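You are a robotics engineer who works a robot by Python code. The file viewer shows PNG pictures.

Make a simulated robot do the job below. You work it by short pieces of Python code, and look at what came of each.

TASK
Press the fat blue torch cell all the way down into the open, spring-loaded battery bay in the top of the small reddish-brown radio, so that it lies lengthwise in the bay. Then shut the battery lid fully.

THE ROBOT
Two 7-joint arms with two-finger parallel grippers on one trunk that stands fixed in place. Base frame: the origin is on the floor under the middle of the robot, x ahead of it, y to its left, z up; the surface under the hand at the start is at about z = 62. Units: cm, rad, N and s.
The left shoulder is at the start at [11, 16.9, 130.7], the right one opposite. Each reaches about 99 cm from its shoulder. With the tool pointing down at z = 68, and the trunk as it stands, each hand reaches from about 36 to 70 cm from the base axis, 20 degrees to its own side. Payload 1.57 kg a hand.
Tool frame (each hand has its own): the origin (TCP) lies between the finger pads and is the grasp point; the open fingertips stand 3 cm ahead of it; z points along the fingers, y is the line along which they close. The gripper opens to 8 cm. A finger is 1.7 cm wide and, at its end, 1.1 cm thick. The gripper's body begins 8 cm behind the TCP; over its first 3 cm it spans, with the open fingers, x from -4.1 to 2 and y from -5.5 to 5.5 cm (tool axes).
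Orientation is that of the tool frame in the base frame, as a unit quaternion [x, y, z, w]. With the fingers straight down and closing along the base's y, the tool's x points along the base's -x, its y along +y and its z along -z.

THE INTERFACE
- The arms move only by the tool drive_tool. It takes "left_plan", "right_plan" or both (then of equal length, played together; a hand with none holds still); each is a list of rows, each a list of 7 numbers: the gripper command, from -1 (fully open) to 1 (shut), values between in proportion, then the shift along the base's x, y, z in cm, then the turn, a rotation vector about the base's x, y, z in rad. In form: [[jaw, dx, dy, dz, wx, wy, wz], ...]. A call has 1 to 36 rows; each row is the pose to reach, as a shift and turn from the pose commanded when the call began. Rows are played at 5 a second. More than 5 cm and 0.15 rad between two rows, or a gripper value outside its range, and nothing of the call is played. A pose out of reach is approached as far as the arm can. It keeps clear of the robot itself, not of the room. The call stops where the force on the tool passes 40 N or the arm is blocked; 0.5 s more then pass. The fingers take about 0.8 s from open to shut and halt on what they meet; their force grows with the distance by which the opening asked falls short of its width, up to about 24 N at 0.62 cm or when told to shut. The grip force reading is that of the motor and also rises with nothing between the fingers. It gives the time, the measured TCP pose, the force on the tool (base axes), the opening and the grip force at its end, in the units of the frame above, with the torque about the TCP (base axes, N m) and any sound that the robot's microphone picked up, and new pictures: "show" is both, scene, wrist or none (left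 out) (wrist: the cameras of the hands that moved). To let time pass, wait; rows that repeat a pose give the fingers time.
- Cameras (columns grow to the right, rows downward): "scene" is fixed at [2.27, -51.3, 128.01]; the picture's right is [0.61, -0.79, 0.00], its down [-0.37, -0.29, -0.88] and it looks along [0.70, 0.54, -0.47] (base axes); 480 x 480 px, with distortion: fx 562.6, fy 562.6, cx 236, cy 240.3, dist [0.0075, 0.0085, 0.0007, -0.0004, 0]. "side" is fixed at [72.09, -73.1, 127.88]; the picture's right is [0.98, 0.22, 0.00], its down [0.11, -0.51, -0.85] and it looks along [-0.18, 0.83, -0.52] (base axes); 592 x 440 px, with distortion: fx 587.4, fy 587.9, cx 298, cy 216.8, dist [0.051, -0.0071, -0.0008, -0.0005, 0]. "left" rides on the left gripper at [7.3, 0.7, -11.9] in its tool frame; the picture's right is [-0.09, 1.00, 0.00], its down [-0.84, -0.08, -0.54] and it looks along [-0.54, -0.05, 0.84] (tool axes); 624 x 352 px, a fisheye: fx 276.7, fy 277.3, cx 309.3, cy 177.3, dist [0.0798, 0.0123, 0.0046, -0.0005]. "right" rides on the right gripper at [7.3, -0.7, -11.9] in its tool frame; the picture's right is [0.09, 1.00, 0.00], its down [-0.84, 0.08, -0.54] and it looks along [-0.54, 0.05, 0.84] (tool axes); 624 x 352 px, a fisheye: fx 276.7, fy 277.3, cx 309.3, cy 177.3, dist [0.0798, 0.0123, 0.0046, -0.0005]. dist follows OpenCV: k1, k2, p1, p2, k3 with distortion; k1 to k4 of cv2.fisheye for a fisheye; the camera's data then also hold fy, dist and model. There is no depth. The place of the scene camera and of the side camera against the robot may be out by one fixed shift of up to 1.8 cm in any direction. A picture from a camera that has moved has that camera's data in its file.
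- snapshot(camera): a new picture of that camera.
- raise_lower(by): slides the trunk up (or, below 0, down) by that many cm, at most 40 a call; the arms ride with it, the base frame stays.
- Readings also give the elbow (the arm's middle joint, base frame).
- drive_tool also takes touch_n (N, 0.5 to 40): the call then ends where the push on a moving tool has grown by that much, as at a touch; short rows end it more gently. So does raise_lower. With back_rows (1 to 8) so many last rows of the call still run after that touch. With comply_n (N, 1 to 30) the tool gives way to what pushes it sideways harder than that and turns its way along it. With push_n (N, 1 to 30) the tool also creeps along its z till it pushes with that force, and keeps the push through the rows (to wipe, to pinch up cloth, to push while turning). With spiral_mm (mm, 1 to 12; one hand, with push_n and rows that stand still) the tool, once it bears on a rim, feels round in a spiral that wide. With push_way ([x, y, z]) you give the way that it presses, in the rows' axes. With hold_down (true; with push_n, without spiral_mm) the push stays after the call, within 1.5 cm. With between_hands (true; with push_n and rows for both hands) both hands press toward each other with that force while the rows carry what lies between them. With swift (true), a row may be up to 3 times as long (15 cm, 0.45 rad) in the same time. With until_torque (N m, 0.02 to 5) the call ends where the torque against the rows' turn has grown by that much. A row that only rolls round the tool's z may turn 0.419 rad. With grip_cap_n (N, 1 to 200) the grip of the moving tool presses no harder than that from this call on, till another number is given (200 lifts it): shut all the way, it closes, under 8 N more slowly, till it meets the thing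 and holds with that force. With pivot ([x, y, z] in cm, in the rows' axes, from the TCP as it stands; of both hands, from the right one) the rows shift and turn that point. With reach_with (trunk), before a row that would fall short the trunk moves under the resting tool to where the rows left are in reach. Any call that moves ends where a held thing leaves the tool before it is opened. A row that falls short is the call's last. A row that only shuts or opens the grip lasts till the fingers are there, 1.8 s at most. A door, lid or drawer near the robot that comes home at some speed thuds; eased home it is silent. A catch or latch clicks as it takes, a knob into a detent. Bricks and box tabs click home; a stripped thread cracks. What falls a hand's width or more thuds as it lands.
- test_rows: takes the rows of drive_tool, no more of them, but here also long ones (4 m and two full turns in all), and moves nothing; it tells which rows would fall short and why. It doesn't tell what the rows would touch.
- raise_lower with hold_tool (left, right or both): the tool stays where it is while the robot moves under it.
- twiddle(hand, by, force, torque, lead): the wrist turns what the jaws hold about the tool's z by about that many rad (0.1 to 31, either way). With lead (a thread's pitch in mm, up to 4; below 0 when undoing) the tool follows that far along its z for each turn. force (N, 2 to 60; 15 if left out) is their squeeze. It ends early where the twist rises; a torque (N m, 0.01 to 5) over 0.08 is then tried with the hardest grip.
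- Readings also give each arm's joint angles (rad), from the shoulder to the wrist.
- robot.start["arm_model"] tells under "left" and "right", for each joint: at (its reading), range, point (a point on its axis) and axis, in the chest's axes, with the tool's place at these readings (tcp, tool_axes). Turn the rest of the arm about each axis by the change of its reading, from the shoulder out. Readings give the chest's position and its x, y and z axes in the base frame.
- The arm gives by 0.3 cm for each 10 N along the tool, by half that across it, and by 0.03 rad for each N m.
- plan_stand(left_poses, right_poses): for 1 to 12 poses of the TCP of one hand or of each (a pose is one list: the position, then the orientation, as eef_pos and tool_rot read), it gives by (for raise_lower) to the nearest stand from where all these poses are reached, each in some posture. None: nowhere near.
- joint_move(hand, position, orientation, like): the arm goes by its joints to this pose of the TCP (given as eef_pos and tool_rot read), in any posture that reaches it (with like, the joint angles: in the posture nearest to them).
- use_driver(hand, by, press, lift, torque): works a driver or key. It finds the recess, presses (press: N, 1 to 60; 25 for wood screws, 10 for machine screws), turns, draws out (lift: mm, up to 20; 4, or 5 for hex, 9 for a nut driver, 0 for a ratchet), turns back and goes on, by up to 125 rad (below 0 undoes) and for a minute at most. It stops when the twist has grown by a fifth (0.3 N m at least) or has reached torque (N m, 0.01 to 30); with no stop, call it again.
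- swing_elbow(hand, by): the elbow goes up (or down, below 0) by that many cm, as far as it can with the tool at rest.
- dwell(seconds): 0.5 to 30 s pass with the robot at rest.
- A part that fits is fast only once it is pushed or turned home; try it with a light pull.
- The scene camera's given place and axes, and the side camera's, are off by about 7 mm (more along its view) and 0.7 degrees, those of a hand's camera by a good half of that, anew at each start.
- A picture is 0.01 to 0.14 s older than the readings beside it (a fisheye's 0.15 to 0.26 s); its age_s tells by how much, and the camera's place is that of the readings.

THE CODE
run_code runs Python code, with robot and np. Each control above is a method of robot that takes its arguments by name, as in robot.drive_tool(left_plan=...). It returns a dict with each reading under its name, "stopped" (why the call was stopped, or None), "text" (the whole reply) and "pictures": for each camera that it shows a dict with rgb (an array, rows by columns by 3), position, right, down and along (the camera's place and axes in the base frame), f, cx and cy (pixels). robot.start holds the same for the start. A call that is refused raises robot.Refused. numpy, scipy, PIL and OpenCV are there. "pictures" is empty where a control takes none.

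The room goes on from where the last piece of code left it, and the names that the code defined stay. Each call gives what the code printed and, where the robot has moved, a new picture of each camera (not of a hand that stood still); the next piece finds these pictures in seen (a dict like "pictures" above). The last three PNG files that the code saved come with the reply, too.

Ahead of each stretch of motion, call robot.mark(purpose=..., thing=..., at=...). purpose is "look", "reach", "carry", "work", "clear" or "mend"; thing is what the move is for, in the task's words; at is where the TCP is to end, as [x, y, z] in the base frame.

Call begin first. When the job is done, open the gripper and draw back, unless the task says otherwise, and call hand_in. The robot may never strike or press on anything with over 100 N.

Request:
begin()

```text
The code runs in /workdir/runs/start0.
time: 0.0
left_eef_pos: [70.22, 13.19, 107.14]
left_tool_rot: [0.001, 1.0, 0.0, -0.001]
left_contact_force: [0.7, 0.3, -0.1]
left_ft_torque: [-0.01, -0.01, -0.01]
left_width: 8.0
left_gripper_force: 0.1
left_joint angles: [0.302, 0.644, -0.229, 0.047, 0.182, -0.693, 0.216]
left_elbow: [50.86, 17.57, 129.02]
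right_eef_pos: [62.99, -33.18, 98.26]
right_tool_rot: [0.0, 1.0, -0.001, 0.0]
right_contact_force: [0.5, 0.0, -0.8]
right_ft_torque: [-0.04, 0.0, 0.01]
right_width: 8.0
right_gripper_force: 0.2
right_joint angles: [-0.604, 0.613, 0.586, 0.059, -0.26, -0.635, -0.642]
right_elbow: [46.56, -21.65, 122.56]
trunk travel left (down, up): [-62.1, 26.9]
chest position: [0.45, -0.02, 122.17]
chest axes: [[1.0, -0.0002, -0.0036], [0.0002, 1.0, 0.0001], [0.0036, -0.0001, 1.0]]
at 0 s; pictures: scene, right, left, side
```

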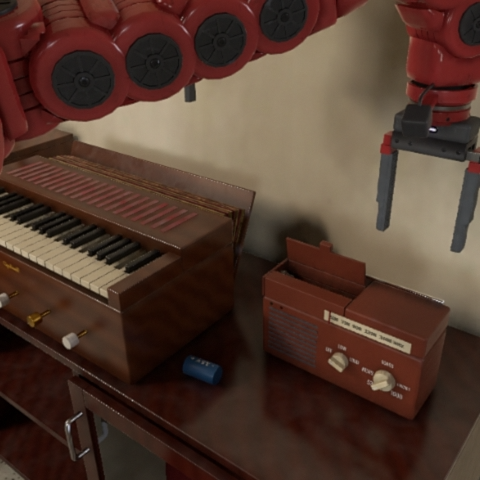

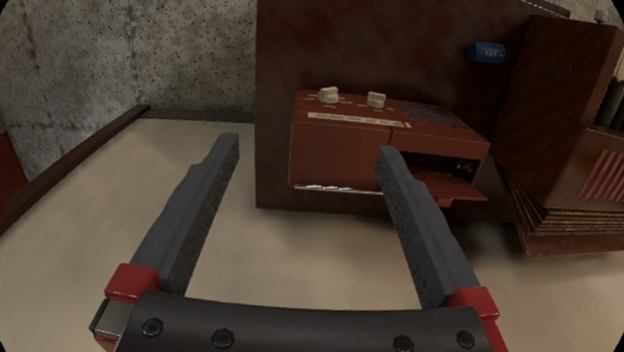

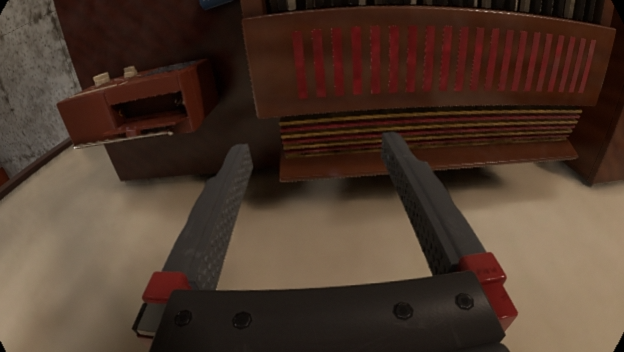

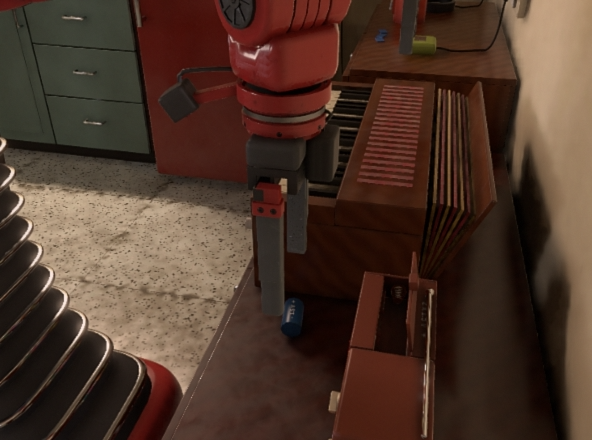

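```python
import cv2, os, pickle
from PIL import Image
S=robot.start
print(S.keys())
P0=S['pictures']
for k,v in P0.items():
    print(k,{a:(b if a!='rgb' else b.shape) for a,b in v.items()})
def crop(p,box,s,name):
    im=Image.fromarray(p['rgb'] if isinstance(p,dict) else p).crop(box)
    im=im.resize((int(im.width*s),int(im.height*s)),Image.BICUBIC)
    im.save(name)
crop(P0['scene'],(160,210,470,440),4,'a.png')
crop(P0['side'],(260,240,460,440),5,'b.png')
crop(P0['right'],(270,20,540,230),4,'c.png')
print(S['arm_model'])
```

```text
dict_keys(['stopped', 'text', 'time', 'left_eef_pos', 'left_tool_rot', 'left_contact_force', 'left_ft_torque', 'left_width', 'left_gripper_force', 'left_joint angles', 'left_elbow', 'right_eef_pos', 'right_tool_rot', 'right_contact_force', 'right_ft_torque', 'right_width', 'right_gripper_force', 'right_joint angles', 'right_elbow', 'trunk travel left (down, up)', 'chest position', 'chest axes', 'pictures', 'arm_model'])
scene {'position': array([  2.27, -51.3 , 128.01]), 'right': array([ 0.6128, -0.7902,  0.    ]), 'down': array([-0.3736, -0.2897, -0.8812]), 'along': array([ 0.6963,  0.54  , -0.4728]), 'f': 562.6, 'cx': 236.0, 'cy': 240.3, 'fy': 562.6, 'dist': array([ 0.0075,  0.0085,  0.0007, -0.0004,  0.    ]), 'model': 'radial', 'age_s': 0.028, 'rgb': (480, 480, 3)}
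right {'position': array([ 55.81, -33.91, 110.21]), 'right': array([-0.0915,  0.9958, -0.0015]), 'down': array([0.8371, 0.0777, 0.5415]), 'along': array([ 0.5393,  0.0483, -0.8407]), 'f': 276.7, 'cx': 309.3, 'cy': 177.3, 'fy': 277.3, 'dist': array([ 0.0798,  0.0123,  0.0046, -0.0005]), 'model': 'fisheye', 'age_s': 0.179, 'rgb': (352, 624, 3)}
left {'position': array([ 62.76,  14.06, 119.  ]), 'right': array([ 9.160e-02,  9.958e-01, -3.000e-04]), 'down': array([ 0.8379, -0.0768,  0.5404]), 'along': array([ 0.538 , -0.0497, -0.8415]), 'f': 276.7, 'cx': 309.3, 'cy': 177.3, 'fy': 277.3, 'dist': array([ 0.0798,  0.0123,  0.0046, -0.0005]), 'model': 'fisheye', 'age_s': 0.198, 'rgb': (352, 624, 3)}
side {'position': array([ 72.09, -73.1 , 127.88]), 'right': array([0.9763, 0.2164, 0.    ]), 'down': array([ 0.1131, -0.5105, -0.8524]), 'along': array([-0.1844,  0.8322, -0.5229]), 'f': 587.4, 'cx': 298.0, 'cy': 216.8, 'fy': 587.9, 'dist': array([ 0.051 , -0.0071, -0.0008, -0.0005,  0.    ]), 'model': 'radial', 'age_s': 0.024, 'rgb': (440, 592, 3)}
{'left': {'at': [0.30264, 0.64455, -0.22846, 0.04747, 0.18082, -0.69342, 0.21607], 'range': [[-2.46091, 2.46091], [-0.41888, 0.64577], [-0.62832, 0.62832], [-0.29671, 0.64577], [-2.86234, 2.86234], [-0.68068, 0.68068], [-3.00197, 3.00197]], 'point': [[10.54, 16.95, 8.59], [19.17, 19.63, -6.08], [29.69, 21.55, -2.01], [50.49, 17.46, 6.9], [55.38, 16.38, 9.74], [69.17, 13.33, 7.0], [69.2, 13.33, 1.0]], 'axis': [[-0.0036, 0.0001, 1.0], [0.8942, -2.8636, 0.0035], [-0.6842, -0.2114, 1.8674], [-0.5025, -3.9184, -0.6276], [-0.8498, 0.1879, -0.4925], [-0.6469, -2.9294, -0.0013], [-0.0056, 0.0008, 1.0]], 'slides': [False, False, False, False, False, False, False], 'tcp': [69.29, 13.32, -14.5], 'tool_axes': [[-1.0, 0.0013, -0.0056], [0.0013, 1.0, -0.0008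], [0.0056, -0.0008, -1.0]]}, 'right': {'at': [-0.60423, 0.61296, 0.58626, 0.06004, -0.26023, -0.63478, -0.64246], 'range': [[-2.46091, 2.46091], [-0.41888, 0.64577], [-0.62832, 0.62832], [-0.29671, 0.64577], [-2.86234, 2.86234], [-0.68068, 0.68068], [-3.00197, 3.00197]], 'point': [[10.54, -16.92, 8.6], [17.78, -11.96, -6.54], [27.95, -8.8, -3.7], [46.51, -21.61, 0.71], [50.86, -24.87, 2.62], [62.15, -33.3, -1.88], [62.18, -33.31, -7.88]], 'axis': [[0.0036, -0.0001, -1.0], [1.7043, -2.4689, 0.0063], [0.4428, 0.3007, -1.927], [-2.041, -3.2965, -0.9834], [0.7546, -0.5662, 0.3317], [-1.7977, -2.4017, -0.0096], [0.0058, -0.0004, -1.0]], 'slides': [False, False, False, False, False, False, False], 'tcp': [62.27, -33.31, -23.38], 'tool_axes': [[-1.0, 0.0001, -0.0058], [0.0001, 1.0, -0.0004], [0.0058, -0.0004, -1.0]]}}
at 0 s; pictures: a.png, b.png, c.png
```

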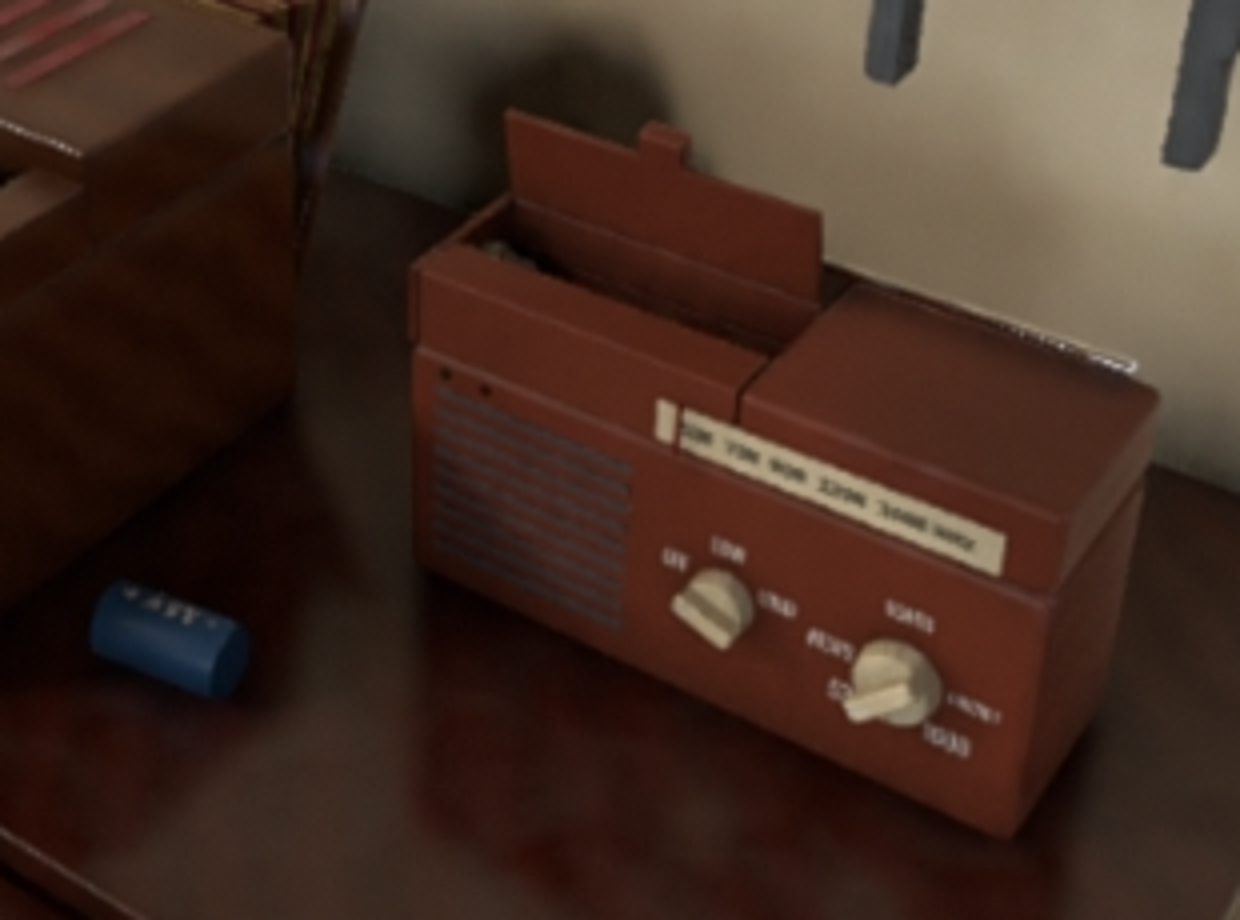

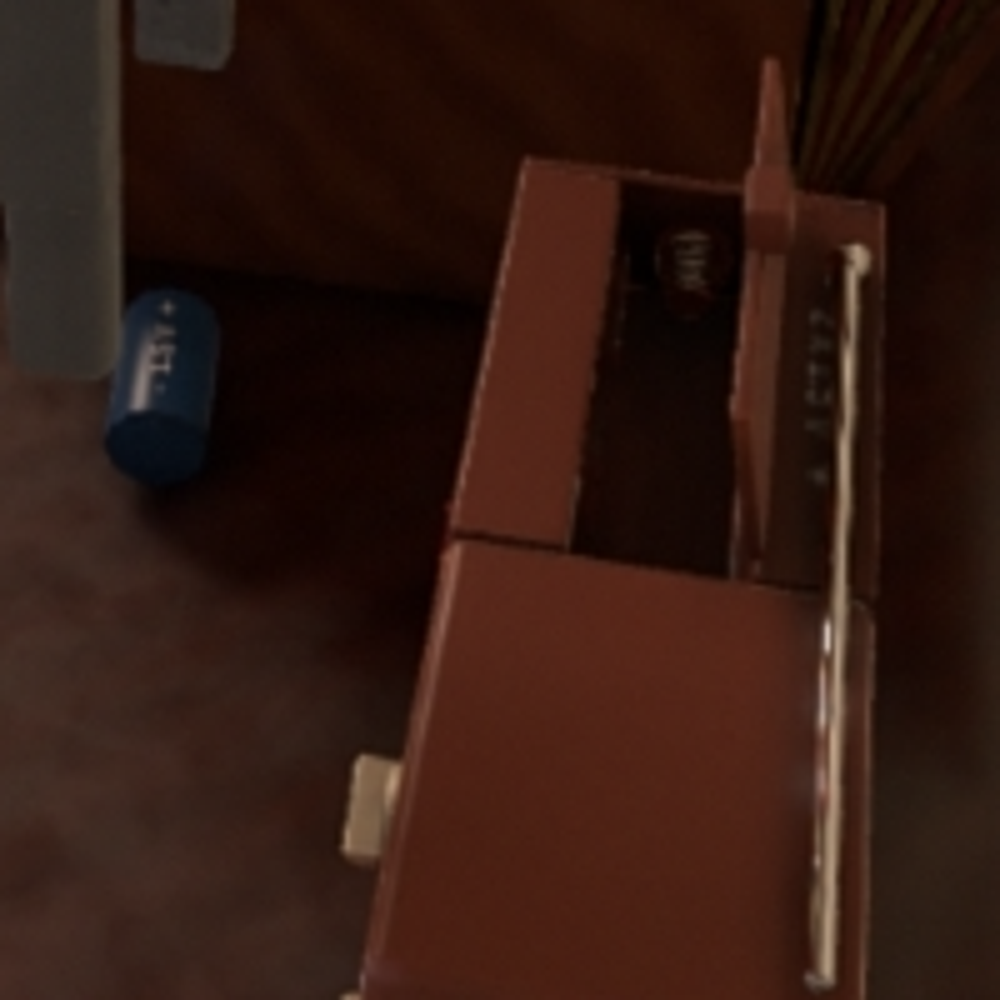

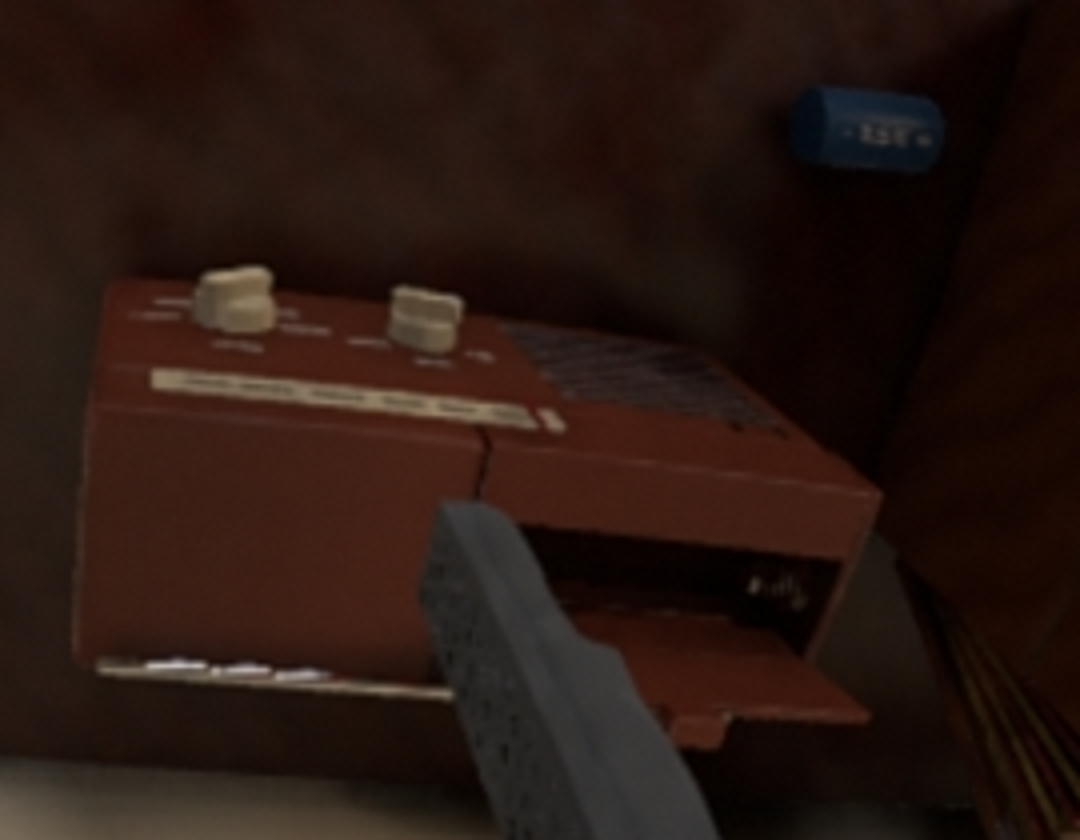

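```python
def avg(cam,n=8):
    ps=[robot.snapshot(camera=cam)['pictures'][cam] for _ in range(n)]
    p=dict(ps[0]); p['rgbf']=np.mean([q['rgb'].astype(float) for q in ps],0); p['rgb']=p['rgbf'].round().astype(np.uint8)
    return p
def cropg(p,box,s,name,g=0.5,grid=False):
    a=p.get('rgbf',p['rgb']).astype(np.float32)
    a=a[box[1]:box[3],box[0]:box[2]]
    a=cv2.resize(a,None,fx=s,fy=s,interpolation=cv2.INTER_CUBIC)
    a=(np.clip(a/255,0,1)**g*255).astype(np.uint8)
    Image.fromarray(a).save(name)
A={c:avg(c) for c in ['scene','side','left','right']}
cropg(A['left'],(45,50,225,160),6,'a.png')
cropg(A['side'],(340,245,450,375),8,'b.png')
cropg(A['right'],(380,110,500,220),8,'c.png')
```

```text
at 0 s; pictures: a.png, b.png, c.png
```

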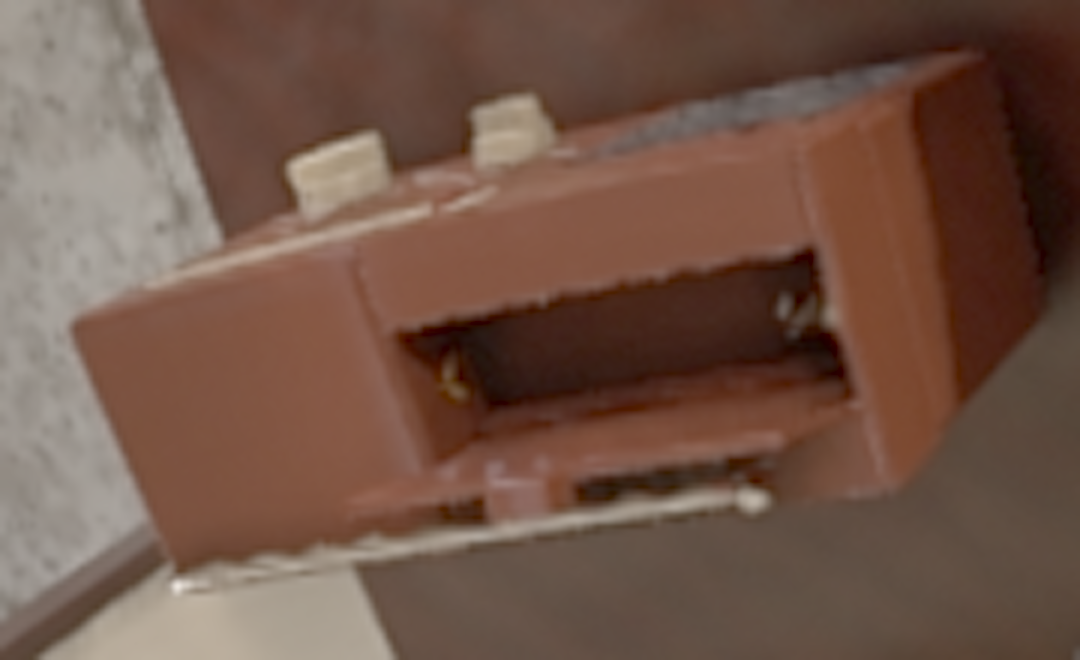

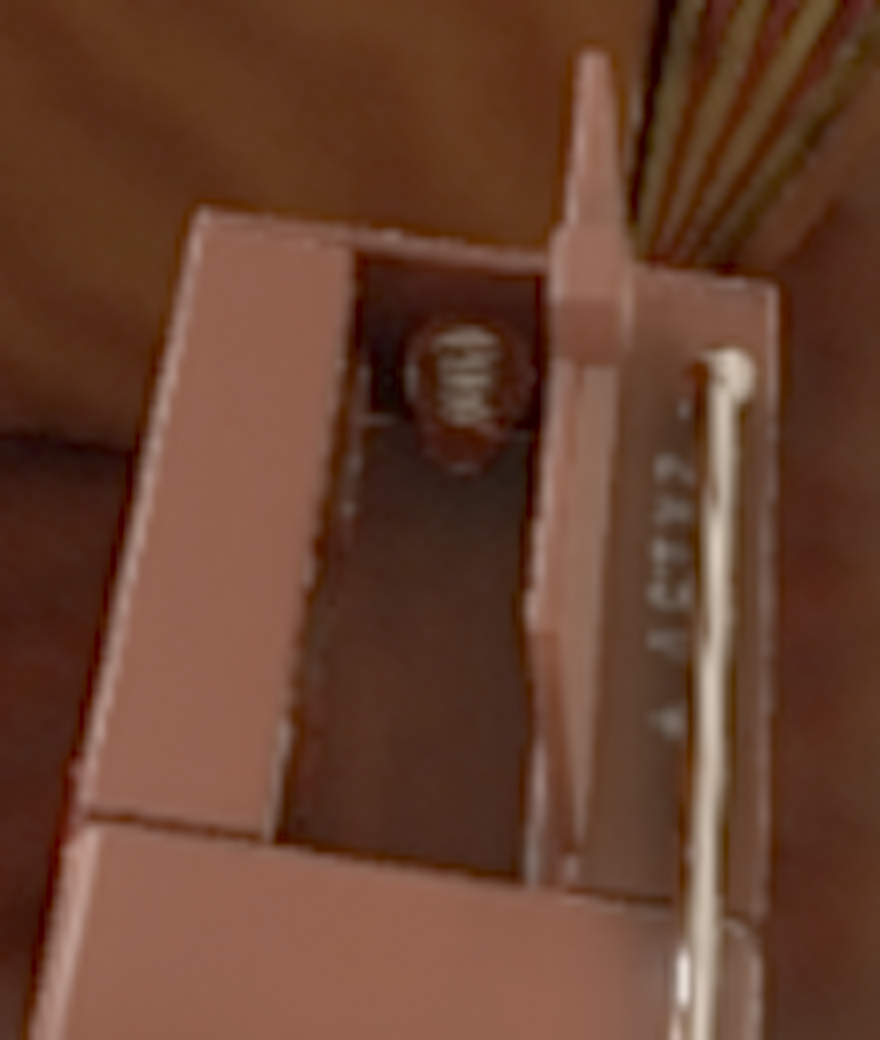

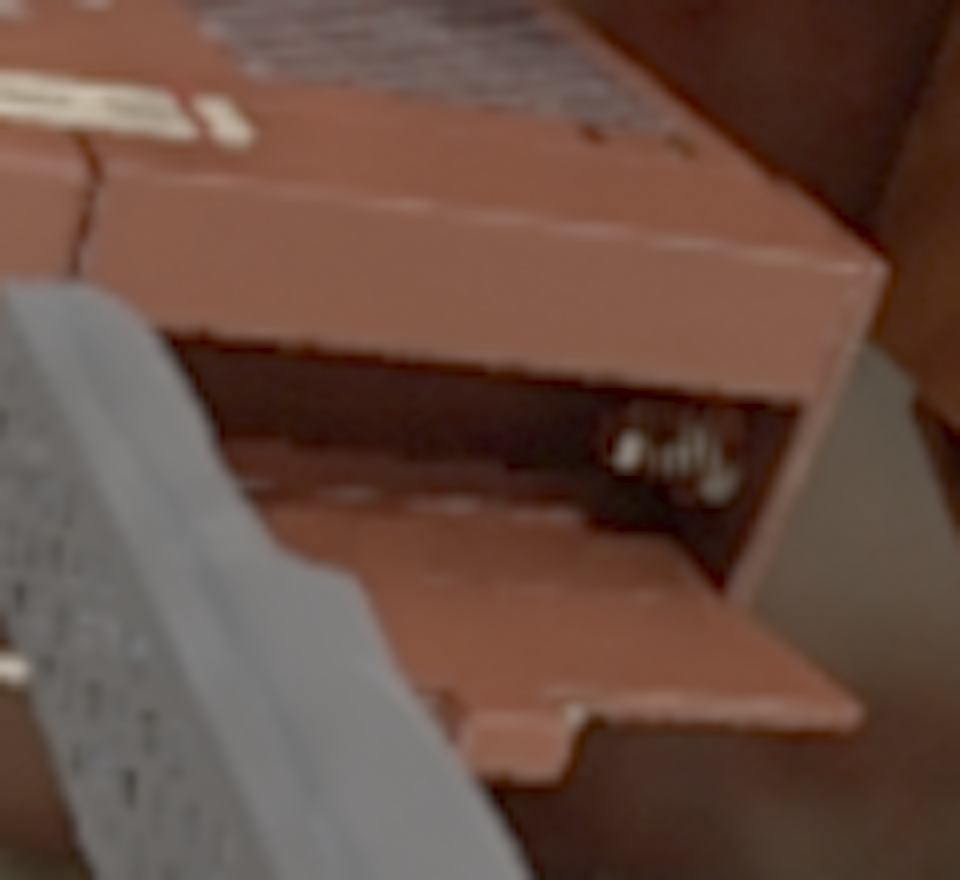

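```python
from scipy.spatial.transform import Rotation as Rot
from scipy.optimize import least_squares
np.set_printoptions(precision=2,suppress=True,linewidth=150)
def Kof(p): return np.array([[p['f'],0,p['cx']],[0,p['fy'],p['cy']],[0,0,1.]])
def Rof(p): return np.array([p['right'],p['down'],p['along']],float)
def ray(p,uv):
    uv=np.array(uv,float).reshape(1,1,2)
    if p['model']=='fisheye': n=cv2.fisheye.undistortPoints(uv,Kof(p),np.array(p['dist'],float)[:4])
    else: n=cv2.undistortPoints(uv,Kof(p),np.array(p['dist'],float))
    d=Rof(p).T@np.array([n[0,0,0],n[0,0,1],1]); return np.array(p['position'],float),d/np.linalg.norm(d)
def proj(p,X):
    X=np.atleast_2d(np.array(X,float)); c=(X-p['position'])@Rof(p).T
    k=p['dist']
    if p['model']=='fisheye':
        r=np.hypot(c[:,0],c[:,1]); th=np.arctan2(r,c[:,2]); td=th*(1+k[0]*th**2+k[1]*th**4+k[2]*th**6+k[3]*th**8)
        x=c[:,0]/np.maximum(r,1e-9)*td; y=c[:,1]/np.maximum(r,1e-9)*td
    else:
        a=c[:,0]/c[:,2]; b=c[:,1]/c[:,2]; r2=a*a+b*b; m=1+k[0]*r2+k[1]*r2**2+k[4]*r2**3
        x=a*m+2*k[2]*a*b+k[3]*(r2+2*a*a); y=b*m+k[2]*(r2+2*b*b)+2*k[3]*a*b
    return np.c_[p['f']*x+p['cx'],p['fy']*y+p['cy']]
def tri(obs):
    M=np.zeros((3,3));b=np.zeros(3);rs=[ray(p,uv) for p,uv in obs]
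    for o,d in rs:
        Q=np.eye(3)-np.outer(d,d);M+=Q;b+=Q@o
    X=np.linalg.solve(M,b); return X,np.array([np.linalg.norm(np.cross(X-o,d)) for o,d in rs])
def onz(p,uv,z):
    o,d=ray(p,uv); return o+d*(z-o[2])/d[2]
def un(box,s): return lambda u,v:(box[0]+(u+.5)/s-.5,box[1]+(v+.5)/s-.5)
sc=un((160,210),4); sd=un((260,240),5); rr=un((270,20),4); ll=un((45,50),6); sd8=un((340,245),8); rr8=un((380,110),8)
pts={
 'FL':{'scene':sc(413,265),'side':sd8(200,210),'right':rr8(888,265),'left':ll(800,135)},
 'BL':{'side':sd8(778,286),'left':ll(890,490)},
 'FR':{'scene':sc(1066,522),'right':rr(90,405),'left':ll(72,326)},
 'BR':{'scene':sc(1162,392),'right':rr(72,662)},
 'seamF':{'scene':sc(742,392),'side':sd8(82,815),'right':rr8(98,172),'left':ll(355,250)},
 'bayFR':{'scene':sc(772,355),'side':sd8(275,840),'left':ll(395,333)},
 'bayFL':{'scene':sc(455,240),'side':sd8(355,252),'right':rr8(805,405),'left':ll(815,248)},
 'lidTL':{'scene':sc(507,110),'side':sd8(590,50),'right':rr8(863,712),'left':ll(782,440)},
 'lidTR':{'scene':sc(821,213),'side':sd8(540,625),'left':ll(345,505)},
 'tab':{'scene':sc(665,128),'side':sd8(590,265),'right':rr8(515,745),'left':ll(517,490)},
 'antL':{'side':sd8(730,370),'left':ll(752,498)},
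 'antR':{'scene':sc(1135,366),'side':sd(820,982),'right':rr(98,667),'left':ll(176,584)},
 'botFR':{'scene':sc(1010,840),'right':rr(108,283)},
 'botFL':{'scene':sc(418,565),'right':rr(700,345),'left':ll(980,52)},
 'cell':{'scene':sc(170,640),'side':sd(162,388),'right':rr(866,129)},
 'cell+':{'scene':sc(130,592),'side':sd(168,307),'right':rr(924,141)},
}
for k,o in pts.items():
    X,e=tri([(A[c],uv) for c,uv in o.items()])
    s=f'{k:7s} {X} {e}'
    if 'left' in o and 'right' in o: s+=f"  hands {tri([(A[c],o[c]) for c in ['left','right']])}"
    if 'scene' in o and 'side' in o: s+=f"  fixed {tri([(A[c],o[c]) for c in ['scene','side']])}"
    print(s)
cropg(A['scene'],(360,120,480,270),6,'a.png',0.8)
cropg(A['side'],(235,170,335,350),6,'b.png',0.7)
cropg(A['scene'],(170,340,240,400),14,'c.png',0.6)
```

```text
FL      [67.67 -6.59 78.53] [0.44 0.8  0.71 0.43]  hands (array([68.21, -6.72, 77.88]), array([0.07, 0.07]))  fixed (array([66.96, -6.84, 79.04]), array([0.29, 0.29]))
BL      [77.27 -6.53 78.68] [0.56 0.56]
FR      [ 68.51 -34.23  77.99] [0.56 0.7  0.29]  hands (array([ 68.73, -34.95,  77.03]), array([0.07, 0.07]))
BR      [ 76.6  -34.52  79.71] [0.47 0.47]
seamF   [ 67.94 -21.65  78.45] [0.46 0.97 0.75 0.68]  hands (array([ 68.63, -21.97,  77.51]), array([0.04, 0.04]))  fixed (array([ 67.08, -21.88,  79.09]), array([0.34, 0.34]))
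bayFR   [ 70.54 -21.09  78.47] [0.41 0.82 0.57]  fixed (array([ 69.9 , -21.69,  79.09]), array([0.4, 0.4]))
bayFL   [70.52 -6.97 78.47] [0.61 0.9  0.85 0.51]  hands (array([71.21, -7.19, 77.78]), array([0.07, 0.07]))  fixed (array([69.7 , -7.09, 78.9 ]), array([0.39, 0.39]))
lidTL   [74.03 -6.88 83.18] [0.51 0.89 0.77 0.53]  hands (array([74.75, -7.06, 82.54]), array([0.02, 0.02]))  fixed (array([73.2 , -7.12, 83.64]), array([0.35, 0.35]))
lidTR   [ 73.89 -20.91  83.18] [0.46 0.79 0.52]  fixed (array([ 73.27, -21.52,  83.75]), array([0.42, 0.42]))
tab     [ 74.19 -14.31  84.4 ] [0.73 0.8  0.92 0.45]  hands (array([ 74.86, -14.61,  83.58]), array([0.26, 0.26]))  fixed (array([ 73.5 , -14.47,  84.92]), array([0.51, 0.51]))
antL    [ 76.54 -10.2   79.61] [0.64 0.64]
antR    [ 76.66 -33.27  79.66] [0.53 0.86 0.84 0.78]  hands (array([ 77.66, -34.01,  78.39]), array([0.22, 0.22]))  fixed (array([ 75.87, -33.42,  80.27]), array([0.43, 0.43]))
botFR   [ 68.21 -34.55  63.66] [0.47 0.47]
botFL   [68.24 -6.98 62.76] [0.43 0.39 0.2 ]  hands (array([68.35, -7.18, 62.33]), array([0.13, 0.13]))
cell    [56.07 -2.98 64.78] [0.44 0.49 0.77]  fixed (array([55.63, -2.94, 65.02]), array([0.2, 0.2]))
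cell+   [55.85 -1.05 66.47] [0.45 0.52 0.82]  fixed (array([55.39, -1.02, 66.74]), array([0.19, 0.19]))
at 0 s; pictures: a.png, b.png, c.png
```

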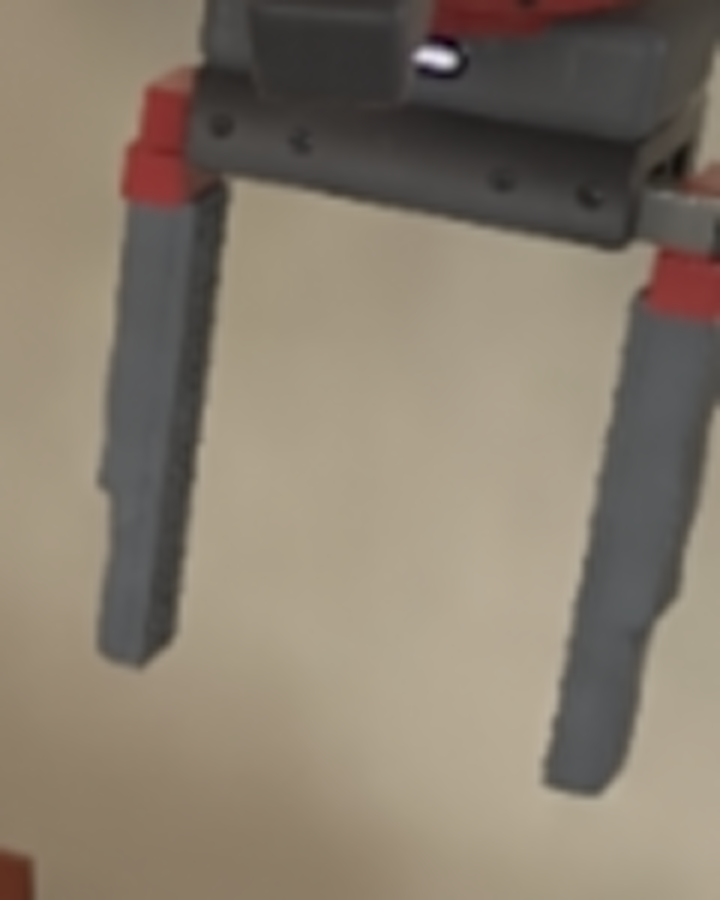

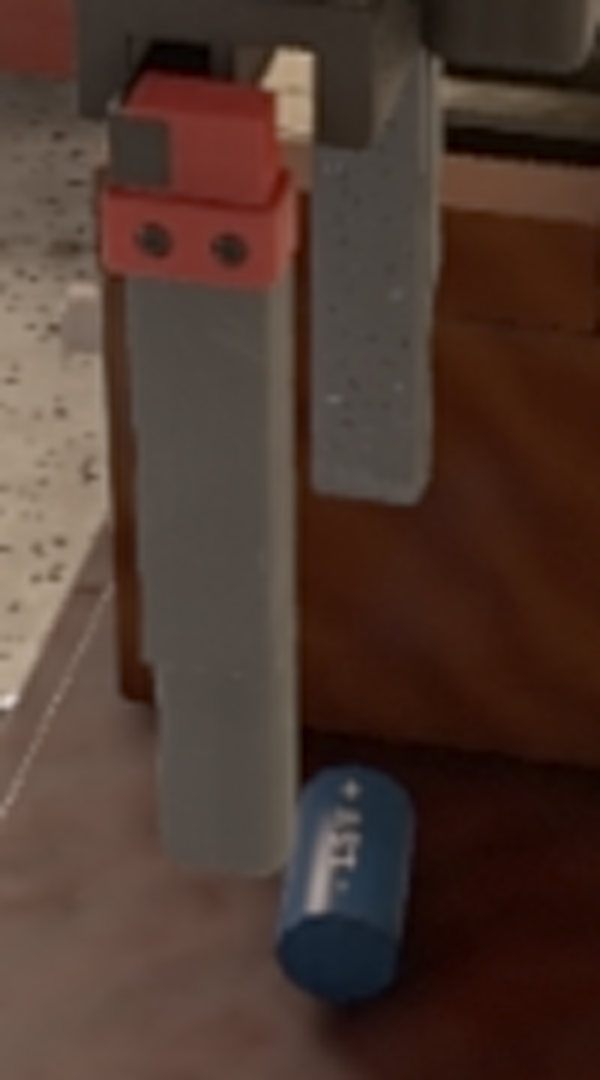

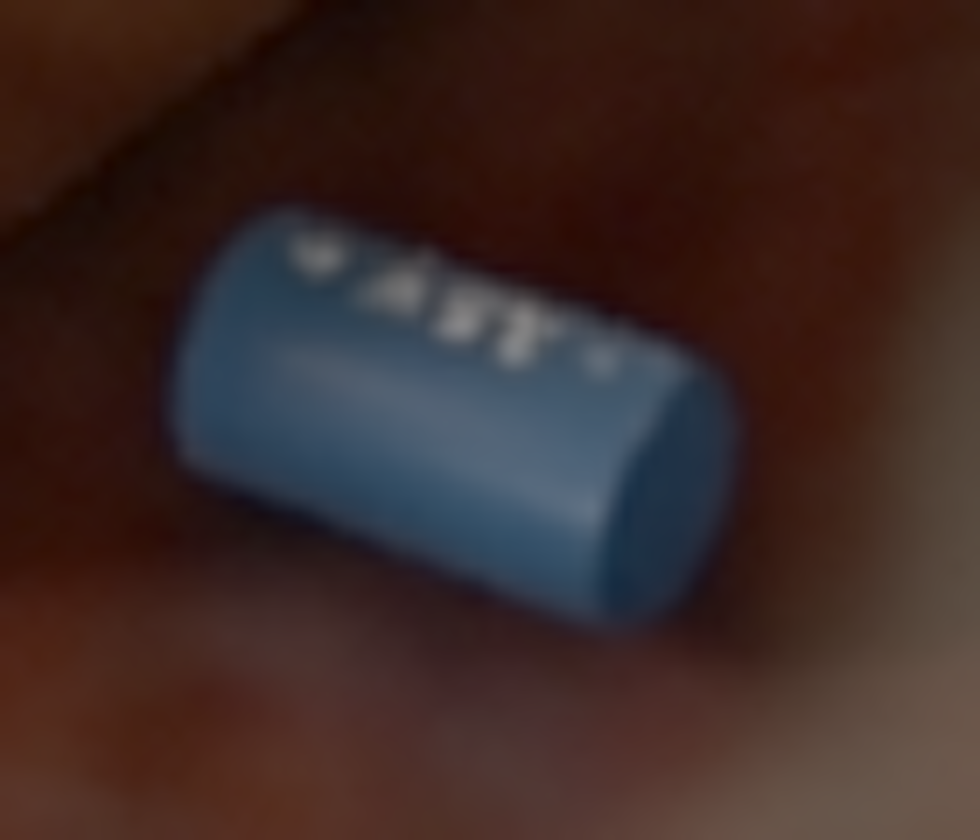

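```python
s6=un((360,120),6); d6=un((235,170),6); s14=un((170,340),14)
TR=np.array(S['right_eef_pos']); TL=np.array(S['left_eef_pos'])
known=[('scene',s6(140,668),TR+[-0.8,4,-3]),('scene',s6(543,785),TR+[-0.8,-4,-3]),
       ('side',d6(368,503),TR+[0,4,-3]),('side',d6(228,876),TR+[0,-5.0,-3]),
       ('scene',(190,101.5),TL+[-0.4,4.3,-3]),('side',(406,54),TL+[0,-5,-3])]
for c,uv,X in known: print(c,np.array(uv),proj(A[c],X))
pts['cell+']['scene']=s14(315,252); pts['cell+']['side']=d6(351,790)
pts['cell']['scene']=s14(455,420); pts['cell']['side']=d6(346,884)
def adj(p,d):
    q=dict(p); q['position']=p['position']+d[:3]; R=Rot.from_rotvec(d[3:6])
    for a in ['right','down','along']: q[a]=R.apply(p[a])
    return q
cams=['scene','side','left','right']; names=[k for k in pts if k not in('BR',)]
X0=np.array([tri([(A[c],uv) for c,uv in pts[k].items()])[0] for k in names])
def mk(x):
    C={}
    for i,c in enumerate(cams):
        d=x[3+6*i:9+6*i].copy()
        if i<2: d[:3]+=x[:3]
        C[c]=adj(A[c],d)
    return C
def res(x):
    C=mk(x); r=[x[:3]/1.0]
    for i in range(4):
        f=1 if i<2 else .55
        r+= [x[3+6*i:6+6*i]/(.45*f), x[6+6*i:9+6*i]/(.007*f)]
    X=x[27:].reshape(-1,3)
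    for k,P in zip(names,X):
        for c,uv in pts[k].items(): r.append((proj(C[c],P)[0]-uv)/.7)
    for c,uv,P in known: r.append((proj(C[c],P)[0]-uv)/1.0)
    return np.concatenate(r)
sol=least_squares(res,np.r_[np.zeros(27),X0.ravel()],loss='soft_l1'); C=mk(sol.x)
print(sol.cost,sol.x[:3]); print(sol.x[3:27].reshape(4,6)*[1,1,1,57,57,57])
for k,P in zip(names,sol.x[27:].reshape(-1,3)): print(k,P)
for c,uv,X in known: print(c,np.array(uv)-proj(C[c],X))
print('harm base',onz(C['scene'],(131,384),62.3),onz(C['scene'],(233,311),62.3),onz(C['side'],(255,286),62.3),onz(C['side'],(355,300),62.3))
print('harm top',tri([(C['scene'],(180,248)),(C['side'],(337,197))]),tri([(C['scene'],(232,219)),(C['side'],(427,207))]))
print('back edge',onz(C['scene'],(250,255),62.3),onz(C['scene'],(470,333),62.3),onz(C['right'],(257,208),62.3),onz(C['left'],(121,180),62.3))
cropg(A['side'],(0,0,592,440),2,'a.png',0.6)
cropg(A['right'],(450,25,530,80),12,'b.png',0.6)
```

```text
scene [382.92 230.92] [[392.58 240.86]]
scene [450.08 250.42] [[458.03 261.06]]
side [295.92 253.42] [[304.59 263.12]]
side [272.58 315.58] [[281.65 327.03]]
scene [190.  101.5] [[159.55  98.07]]
side [406  54] [[413.8   58.84]]
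59.81279258650277 [ 0.27 -1.11 -0.35]
[[-0.36 -0.35 -0.36  0.53  0.29 -0.08]
 [ 0.5   0.13  0.25 -0.08 -0.34 -0.12]
 [-0.22  0.04  0.29 -0.08  0.14 -0.1 ]
 [-0.23  0.12 -0.45 -0.    0.05 -0.02]]
FL [67.93 -6.93 77.76]
BL [77.96 -7.1  77.93]
FR [ 68.22 -34.83  77.39]
seamF [ 68.15 -22.12  77.66]
bayFR [ 70.96 -21.91  77.6 ]
bayFL [70.83 -7.36 77.69]
lidTL [74.36 -7.26 82.43]
lidTR [ 74.37 -21.79  82.38]
tab [ 74.56 -14.79  83.61]
antL [ 77.18 -10.85  78.91]
antR [ 77.03 -33.89  78.77]
botFR [ 68.46 -34.87  61.95]
botFL [67.97 -7.38 62.17]
cell [56.54 -2.6  63.25]
cell+ [56.3 -0.7 65. ]
scene [[-1.72 -0.67]]
scene [[ 0.84 -0.02]]
side [[ 0.03 -0.37]]
side [[0.32 0.4 ]]
scene [[35.79  7.14]]
side [[-0.34 -0.58]]
harm base [47.51  5.2  62.3 ] [74.08  4.45 62.3 ] [48.04  5.05 62.3 ] [65.93  5.15 62.3 ]
harm top (array([61.84,  5.96, 81.64]), array([0.13, 0.13])) (array([75.78,  5.75, 81.73]), array([0.17, 0.17]))
back edge [94.17 15.1  62.3 ] [ 95.03 -35.09  62.3 ] [ 95.11 -41.93  62.3 ] [ 94.83 -41.8   62.3 ]
at 0 s; pictures: a.png, b.png
```

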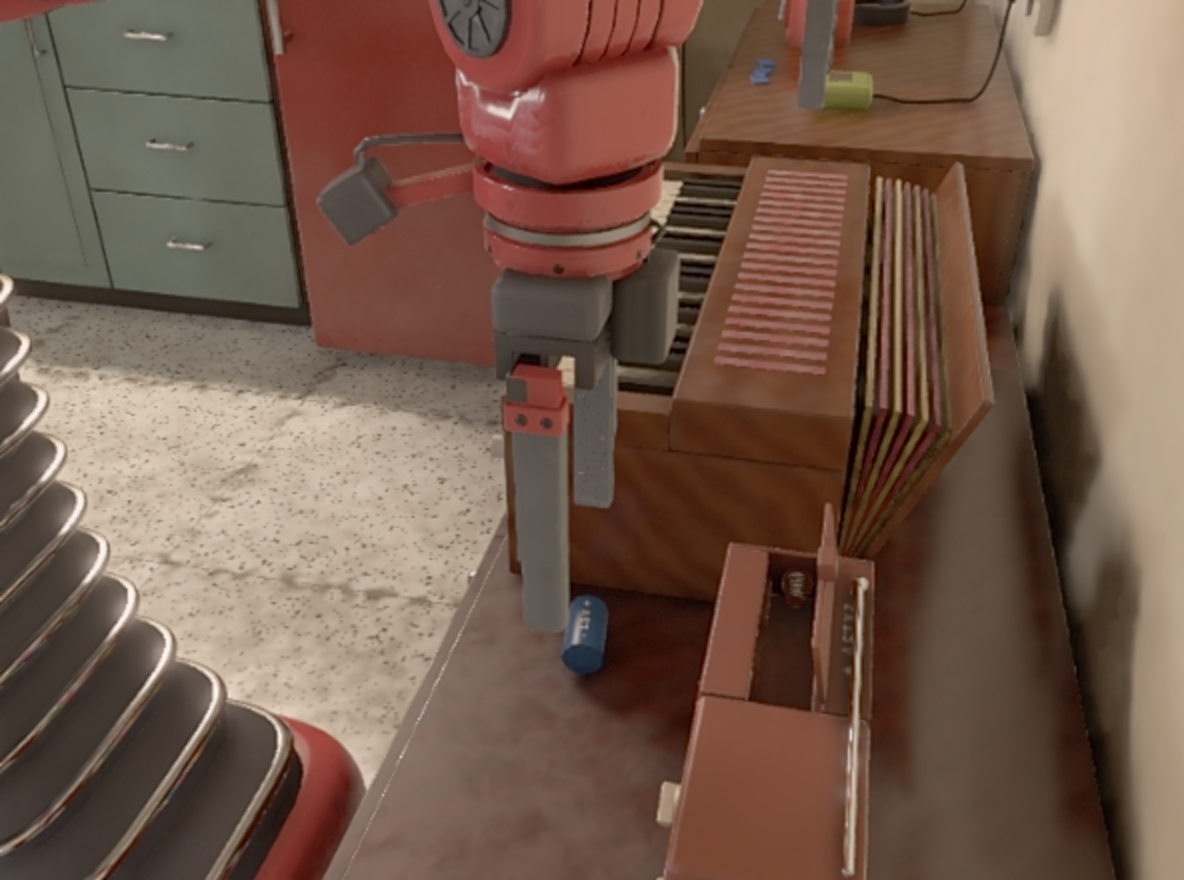

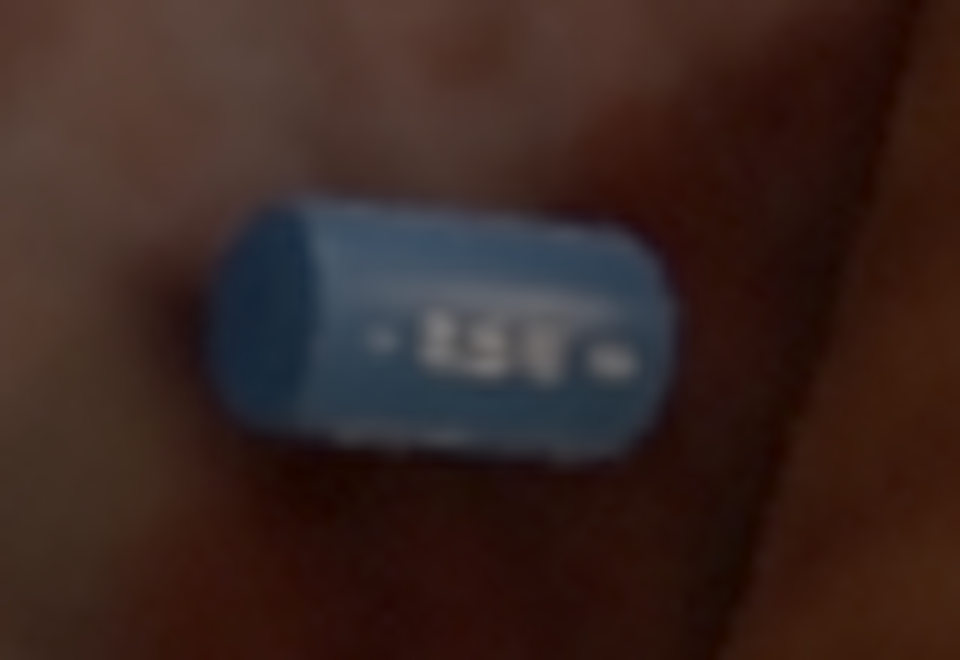

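```python
known[4]=('scene',(190,101.5),TL+[-0.4,-4.8,-3])
sol=least_squares(res,sol.x,loss='soft_l1'); C=mk(sol.x)
print(sol.cost,sol.x[:3]); print(sol.x[3:27].reshape(4,6)*[1,1,1,57,57,57])
for k,P in zip(names,sol.x[27:].reshape(-1,3)): print(k,P)
for c,uv,X in known: print(c,np.array(uv)-proj(C[c],X))
r12=un((450,25),12)
outl={'scene':[s14(*q) for q in [(285,205),(400,238),(550,292),(690,348),(735,410),(715,520),(665,610),(610,630),(450,572),(300,518),(190,468),(170,400),(205,290)]],
 'side':[d6(*q) for q in [(355,765),(395,778),(414,820),(407,890),(398,960),(375,992),(335,1001),(295,985),(277,945),(285,890),(320,772)]],
 'right':[r12(*q) for q in [(290,196),(450,208),(610,226),(660,260),(676,320),(660,410),(600,462),(450,455),(290,440),(230,410),(208,330),(235,240)]]}
def cylpts(c,ax,L,r,n=48):
    ax=ax/np.linalg.norm(ax); u=np.cross(ax,[0,0,1.]);u/=np.linalg.norm(u);v=np.cross(ax,u);t=np.linspace(0,2*np.pi,n,endpoint=False)
    ring=r*(np.outer(np.cos(t),u)+np.outer(np.sin(t),v)); return np.r_[c+ring+ax*L/2,c+ring-ax*L/2]
from scipy.spatial import ConvexHull
def hulld(P,Q):
    e=ConvexHull(P).equations; return (np.array(Q)@e[:,:2].T+e[:,2]).max(1)
def rc(x): 
    X=cylpts(x[:3],np.array([-np.sin(x[3]),np.cos(x[3]),0]),x[4],x[5])
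    return np.concatenate([hulld(proj(C[c],X),o) for c,o in outl.items()])
f=least_squares(rc,[56.5,-2.6,63.5,0,6,1.65]); print('cell',f.x,np.degrees(f.x[3]),f.cost)
RD=Rot.from_quat([0,1,0,0])
def Rz(a): return Rot.from_rotvec([0,0,a])
for yaw in [0,np.pi]:
  for P in [[56.5,-2.6,66],[72.7,-14,77.5],[77,-14,84]]:
    print(yaw,P,robot.plan_stand(right_poses=[P+list((Rz(yaw)*RD).as_quat())])['text'])
for sg in [1,-1,0]:
    d=np.array([56.5,-2.6,84])-TR; d2=np.array([56.5,-2.6,66])-TR; d3=np.array([72.7,-14,88])-TR; d4=np.array([72.7,-14,77.5])-TR
    print(sg,robot.test_rows(right_plan=[[-1,*(d/2),0,0,sg*1.57],[-1,*d,0,0,sg*3.14],[-1,*d2,0,0,sg*3.14],[-1,*d,0,0,sg*3.14],[-1,*(d+d3)/2,0,0,sg*1.57],[-1,*d3,0,0,0],[-1,*d4,0,0,0]])['text'])
```

```text
17.688900575703705 [ 0.67 -0.87 -0.46]
[[ 0.02 -0.12 -0.43  0.48  0.46 -0.32]
 [ 0.09 -0.02  0.26 -0.09 -0.26 -0.18]
 [-0.18 -0.27  0.22 -0.15  0.13 -0.14]
 [-0.14  0.05 -0.55 -0.01  0.04 -0.09]]
FL [67.96 -7.23 77.92]
BL [77.91 -7.38 78.08]
FR [ 68.18 -34.9   77.6 ]
seamF [ 68.14 -22.32  77.84]
bayFR [ 70.94 -22.12  77.77]
bayFL [70.83 -7.65 77.84]
lidTL [74.35 -7.57 82.54]
lidTR [ 74.33 -22.    82.5 ]
tab [ 74.53 -15.04  83.73]
antL [ 77.14 -11.12  79.06]
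antR [ 76.96 -34.    78.9 ]
botFR [ 68.43 -34.93  62.25]
botFL [68.02 -7.69 62.43]
cell [56.65 -3.05 63.68]
cell+ [56.41 -1.18 65.42]
scene [[-0.83 -0.75]]
scene [[ 0.87 -0.27]]
side [[ 0.1  -0.16]]
side [[0.36 0.44]]
scene [[-0.92  0.47]]
side [[-0.11  0.05]]
cell [56.65 -3.02 63.75  0.15  5.78  1.69] 8.457040365489116 1.77706158956313
0 [56.5, -2.6, 66] by: -10.0
0 [72.7, -14, 77.5] by: -20.0
0 [77, -14, 84] by: None
3.141592653589793 [56.5, -2.6, 66] by: -10.0
3.141592653589793 [72.7, -14, 77.5] by: None
3.141592653589793 [77, -14, 84] by: None
1 right hand would fall short: row 1, 2, 3, 4, 5, 7 (row 1: joint 3, 6 at its end (1 is at the shoulder); short by 13.5 cm and 1.239 rad; the last pose is in reach with the trunk moved by -10.0 cm; with reach_with the robot looks for a place from which the rows are in reach)
-1 right hand would fall short: row 1, 2, 3, 4, 5, 7 (row 1: joint 3, 6 at its end (1 is at the shoulder); short by 13.6 cm and 1.239 rad; the last pose is in reach with the trunk moved by -10.0 cm; with reach_with the robot looks for a place from which the rows are in reach)
0 right hand would fall short: row 1, 2, 3, 4, 5, 7 (row 1: joint 3, 6 at its end (1 is at the shoulder); short by 13.6 cm and 0.0 rad; the last pose is in reach with the trunk moved by -10.0 cm; with reach_with the robot looks for a place from which the rows are in reach)
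at 0 s; pictures: scene, side
```

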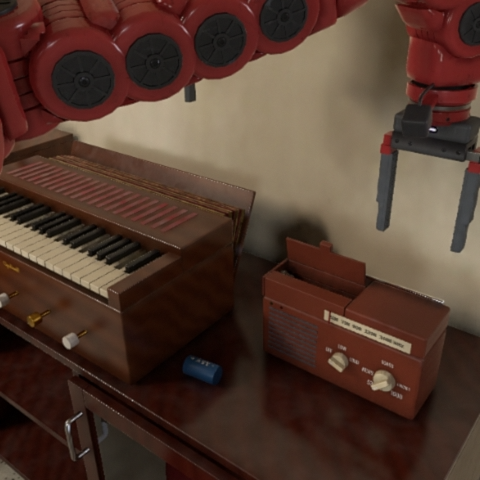

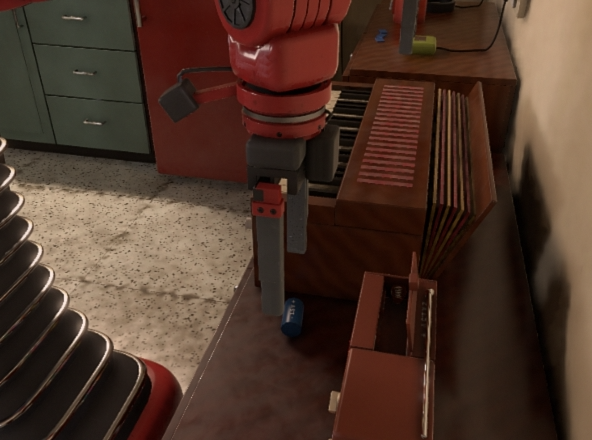

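```python
def Ry(a): return Rot.from_rotvec([0,a,0])
def Rx(a): return Rot.from_rotvec([a,0,0])
def ori(yaw,lean,flip=False):  # lean>0: fingers point forward (+x)
    return Rz(yaw)*Ry(-lean)*Rz(np.pi if flip else 0)*RD
print(ori(0,.3).apply([0,0,1]))
for hand in ['right','left']:
 for nm,P,yaw in [('cell',[56.6,-3,66],.15),('overcell',[56.6,-3,84],.15),('overbay',[71,-14,86],0),('bay',[72.5,-14,77.5],0),('lid',[76,-14,85],0)]:
  for flip in [0,1]:
    print(hand,nm,flip,[robot.plan_stand(**{hand+'_poses':[P+list(ori(yaw,l,flip).as_quat())]})['text'][4:] for l in [0,.15,.3,.45,.6]])
```

```text
[ 0.3   0.   -0.96]
right cell 0 ['-10.0', '0.0', '0.0', '0.0', '0.0']
right cell 1 ['-10.0', '0.0', '0.0', '0.0', '0.0']
right overcell 0 ['10.0', '0.0', '0.0', '0.0', '0.0']
right overcell 1 ['10.0', '0.0', '0.0', '0.0', '0.0']
right overbay 0 ['-10.0', '0.0', '0.0', '0.0', '0.0']
right overbay 1 ['-10.0', '0.0', '0.0', '0.0', '0.0']
right bay 0 ['-20.0', '-20.0', '-10.0', '-10.0', '0.0']
right bay 1 ['None', '-20.0', '-10.0', '-10.0', '0.0']
right lid 0 ['None', '-10.0', '-10.0', '0.0', '0.0']
right lid 1 ['None', '-10.0', '-10.0', '0.0', '0.0']
left cell 0 ['-10.0', '-10.0', '-10.0', '0.0', '0.0']
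left cell 1 ['-10.0', '-10.0', '-10.0', '0.0', '0.0']
left overcell 0 ['10.0', '0.0', '0.0', '0.0', '0.0']
left overcell 1 ['10.0', '0.0', '0.0', '0.0', '0.0']
left overbay 0 ['None', 'None', '-10.0', '-10.0', '-10.0']
left overbay 1 ['None', 'None', '-10.0', '-10.0', '-10.0']
left bay 0 ['None', 'None', 'None', '-20.0', '-20.0']
left bay 1 ['None', 'None', 'None', '-20.0', '-20.0']
left lid 0 ['None', 'None', 'None', 'None', '-20.0']
left lid 1 ['None', 'None', 'None', 'None', '-20.0']
at 0 s; pictures: scene, side
```

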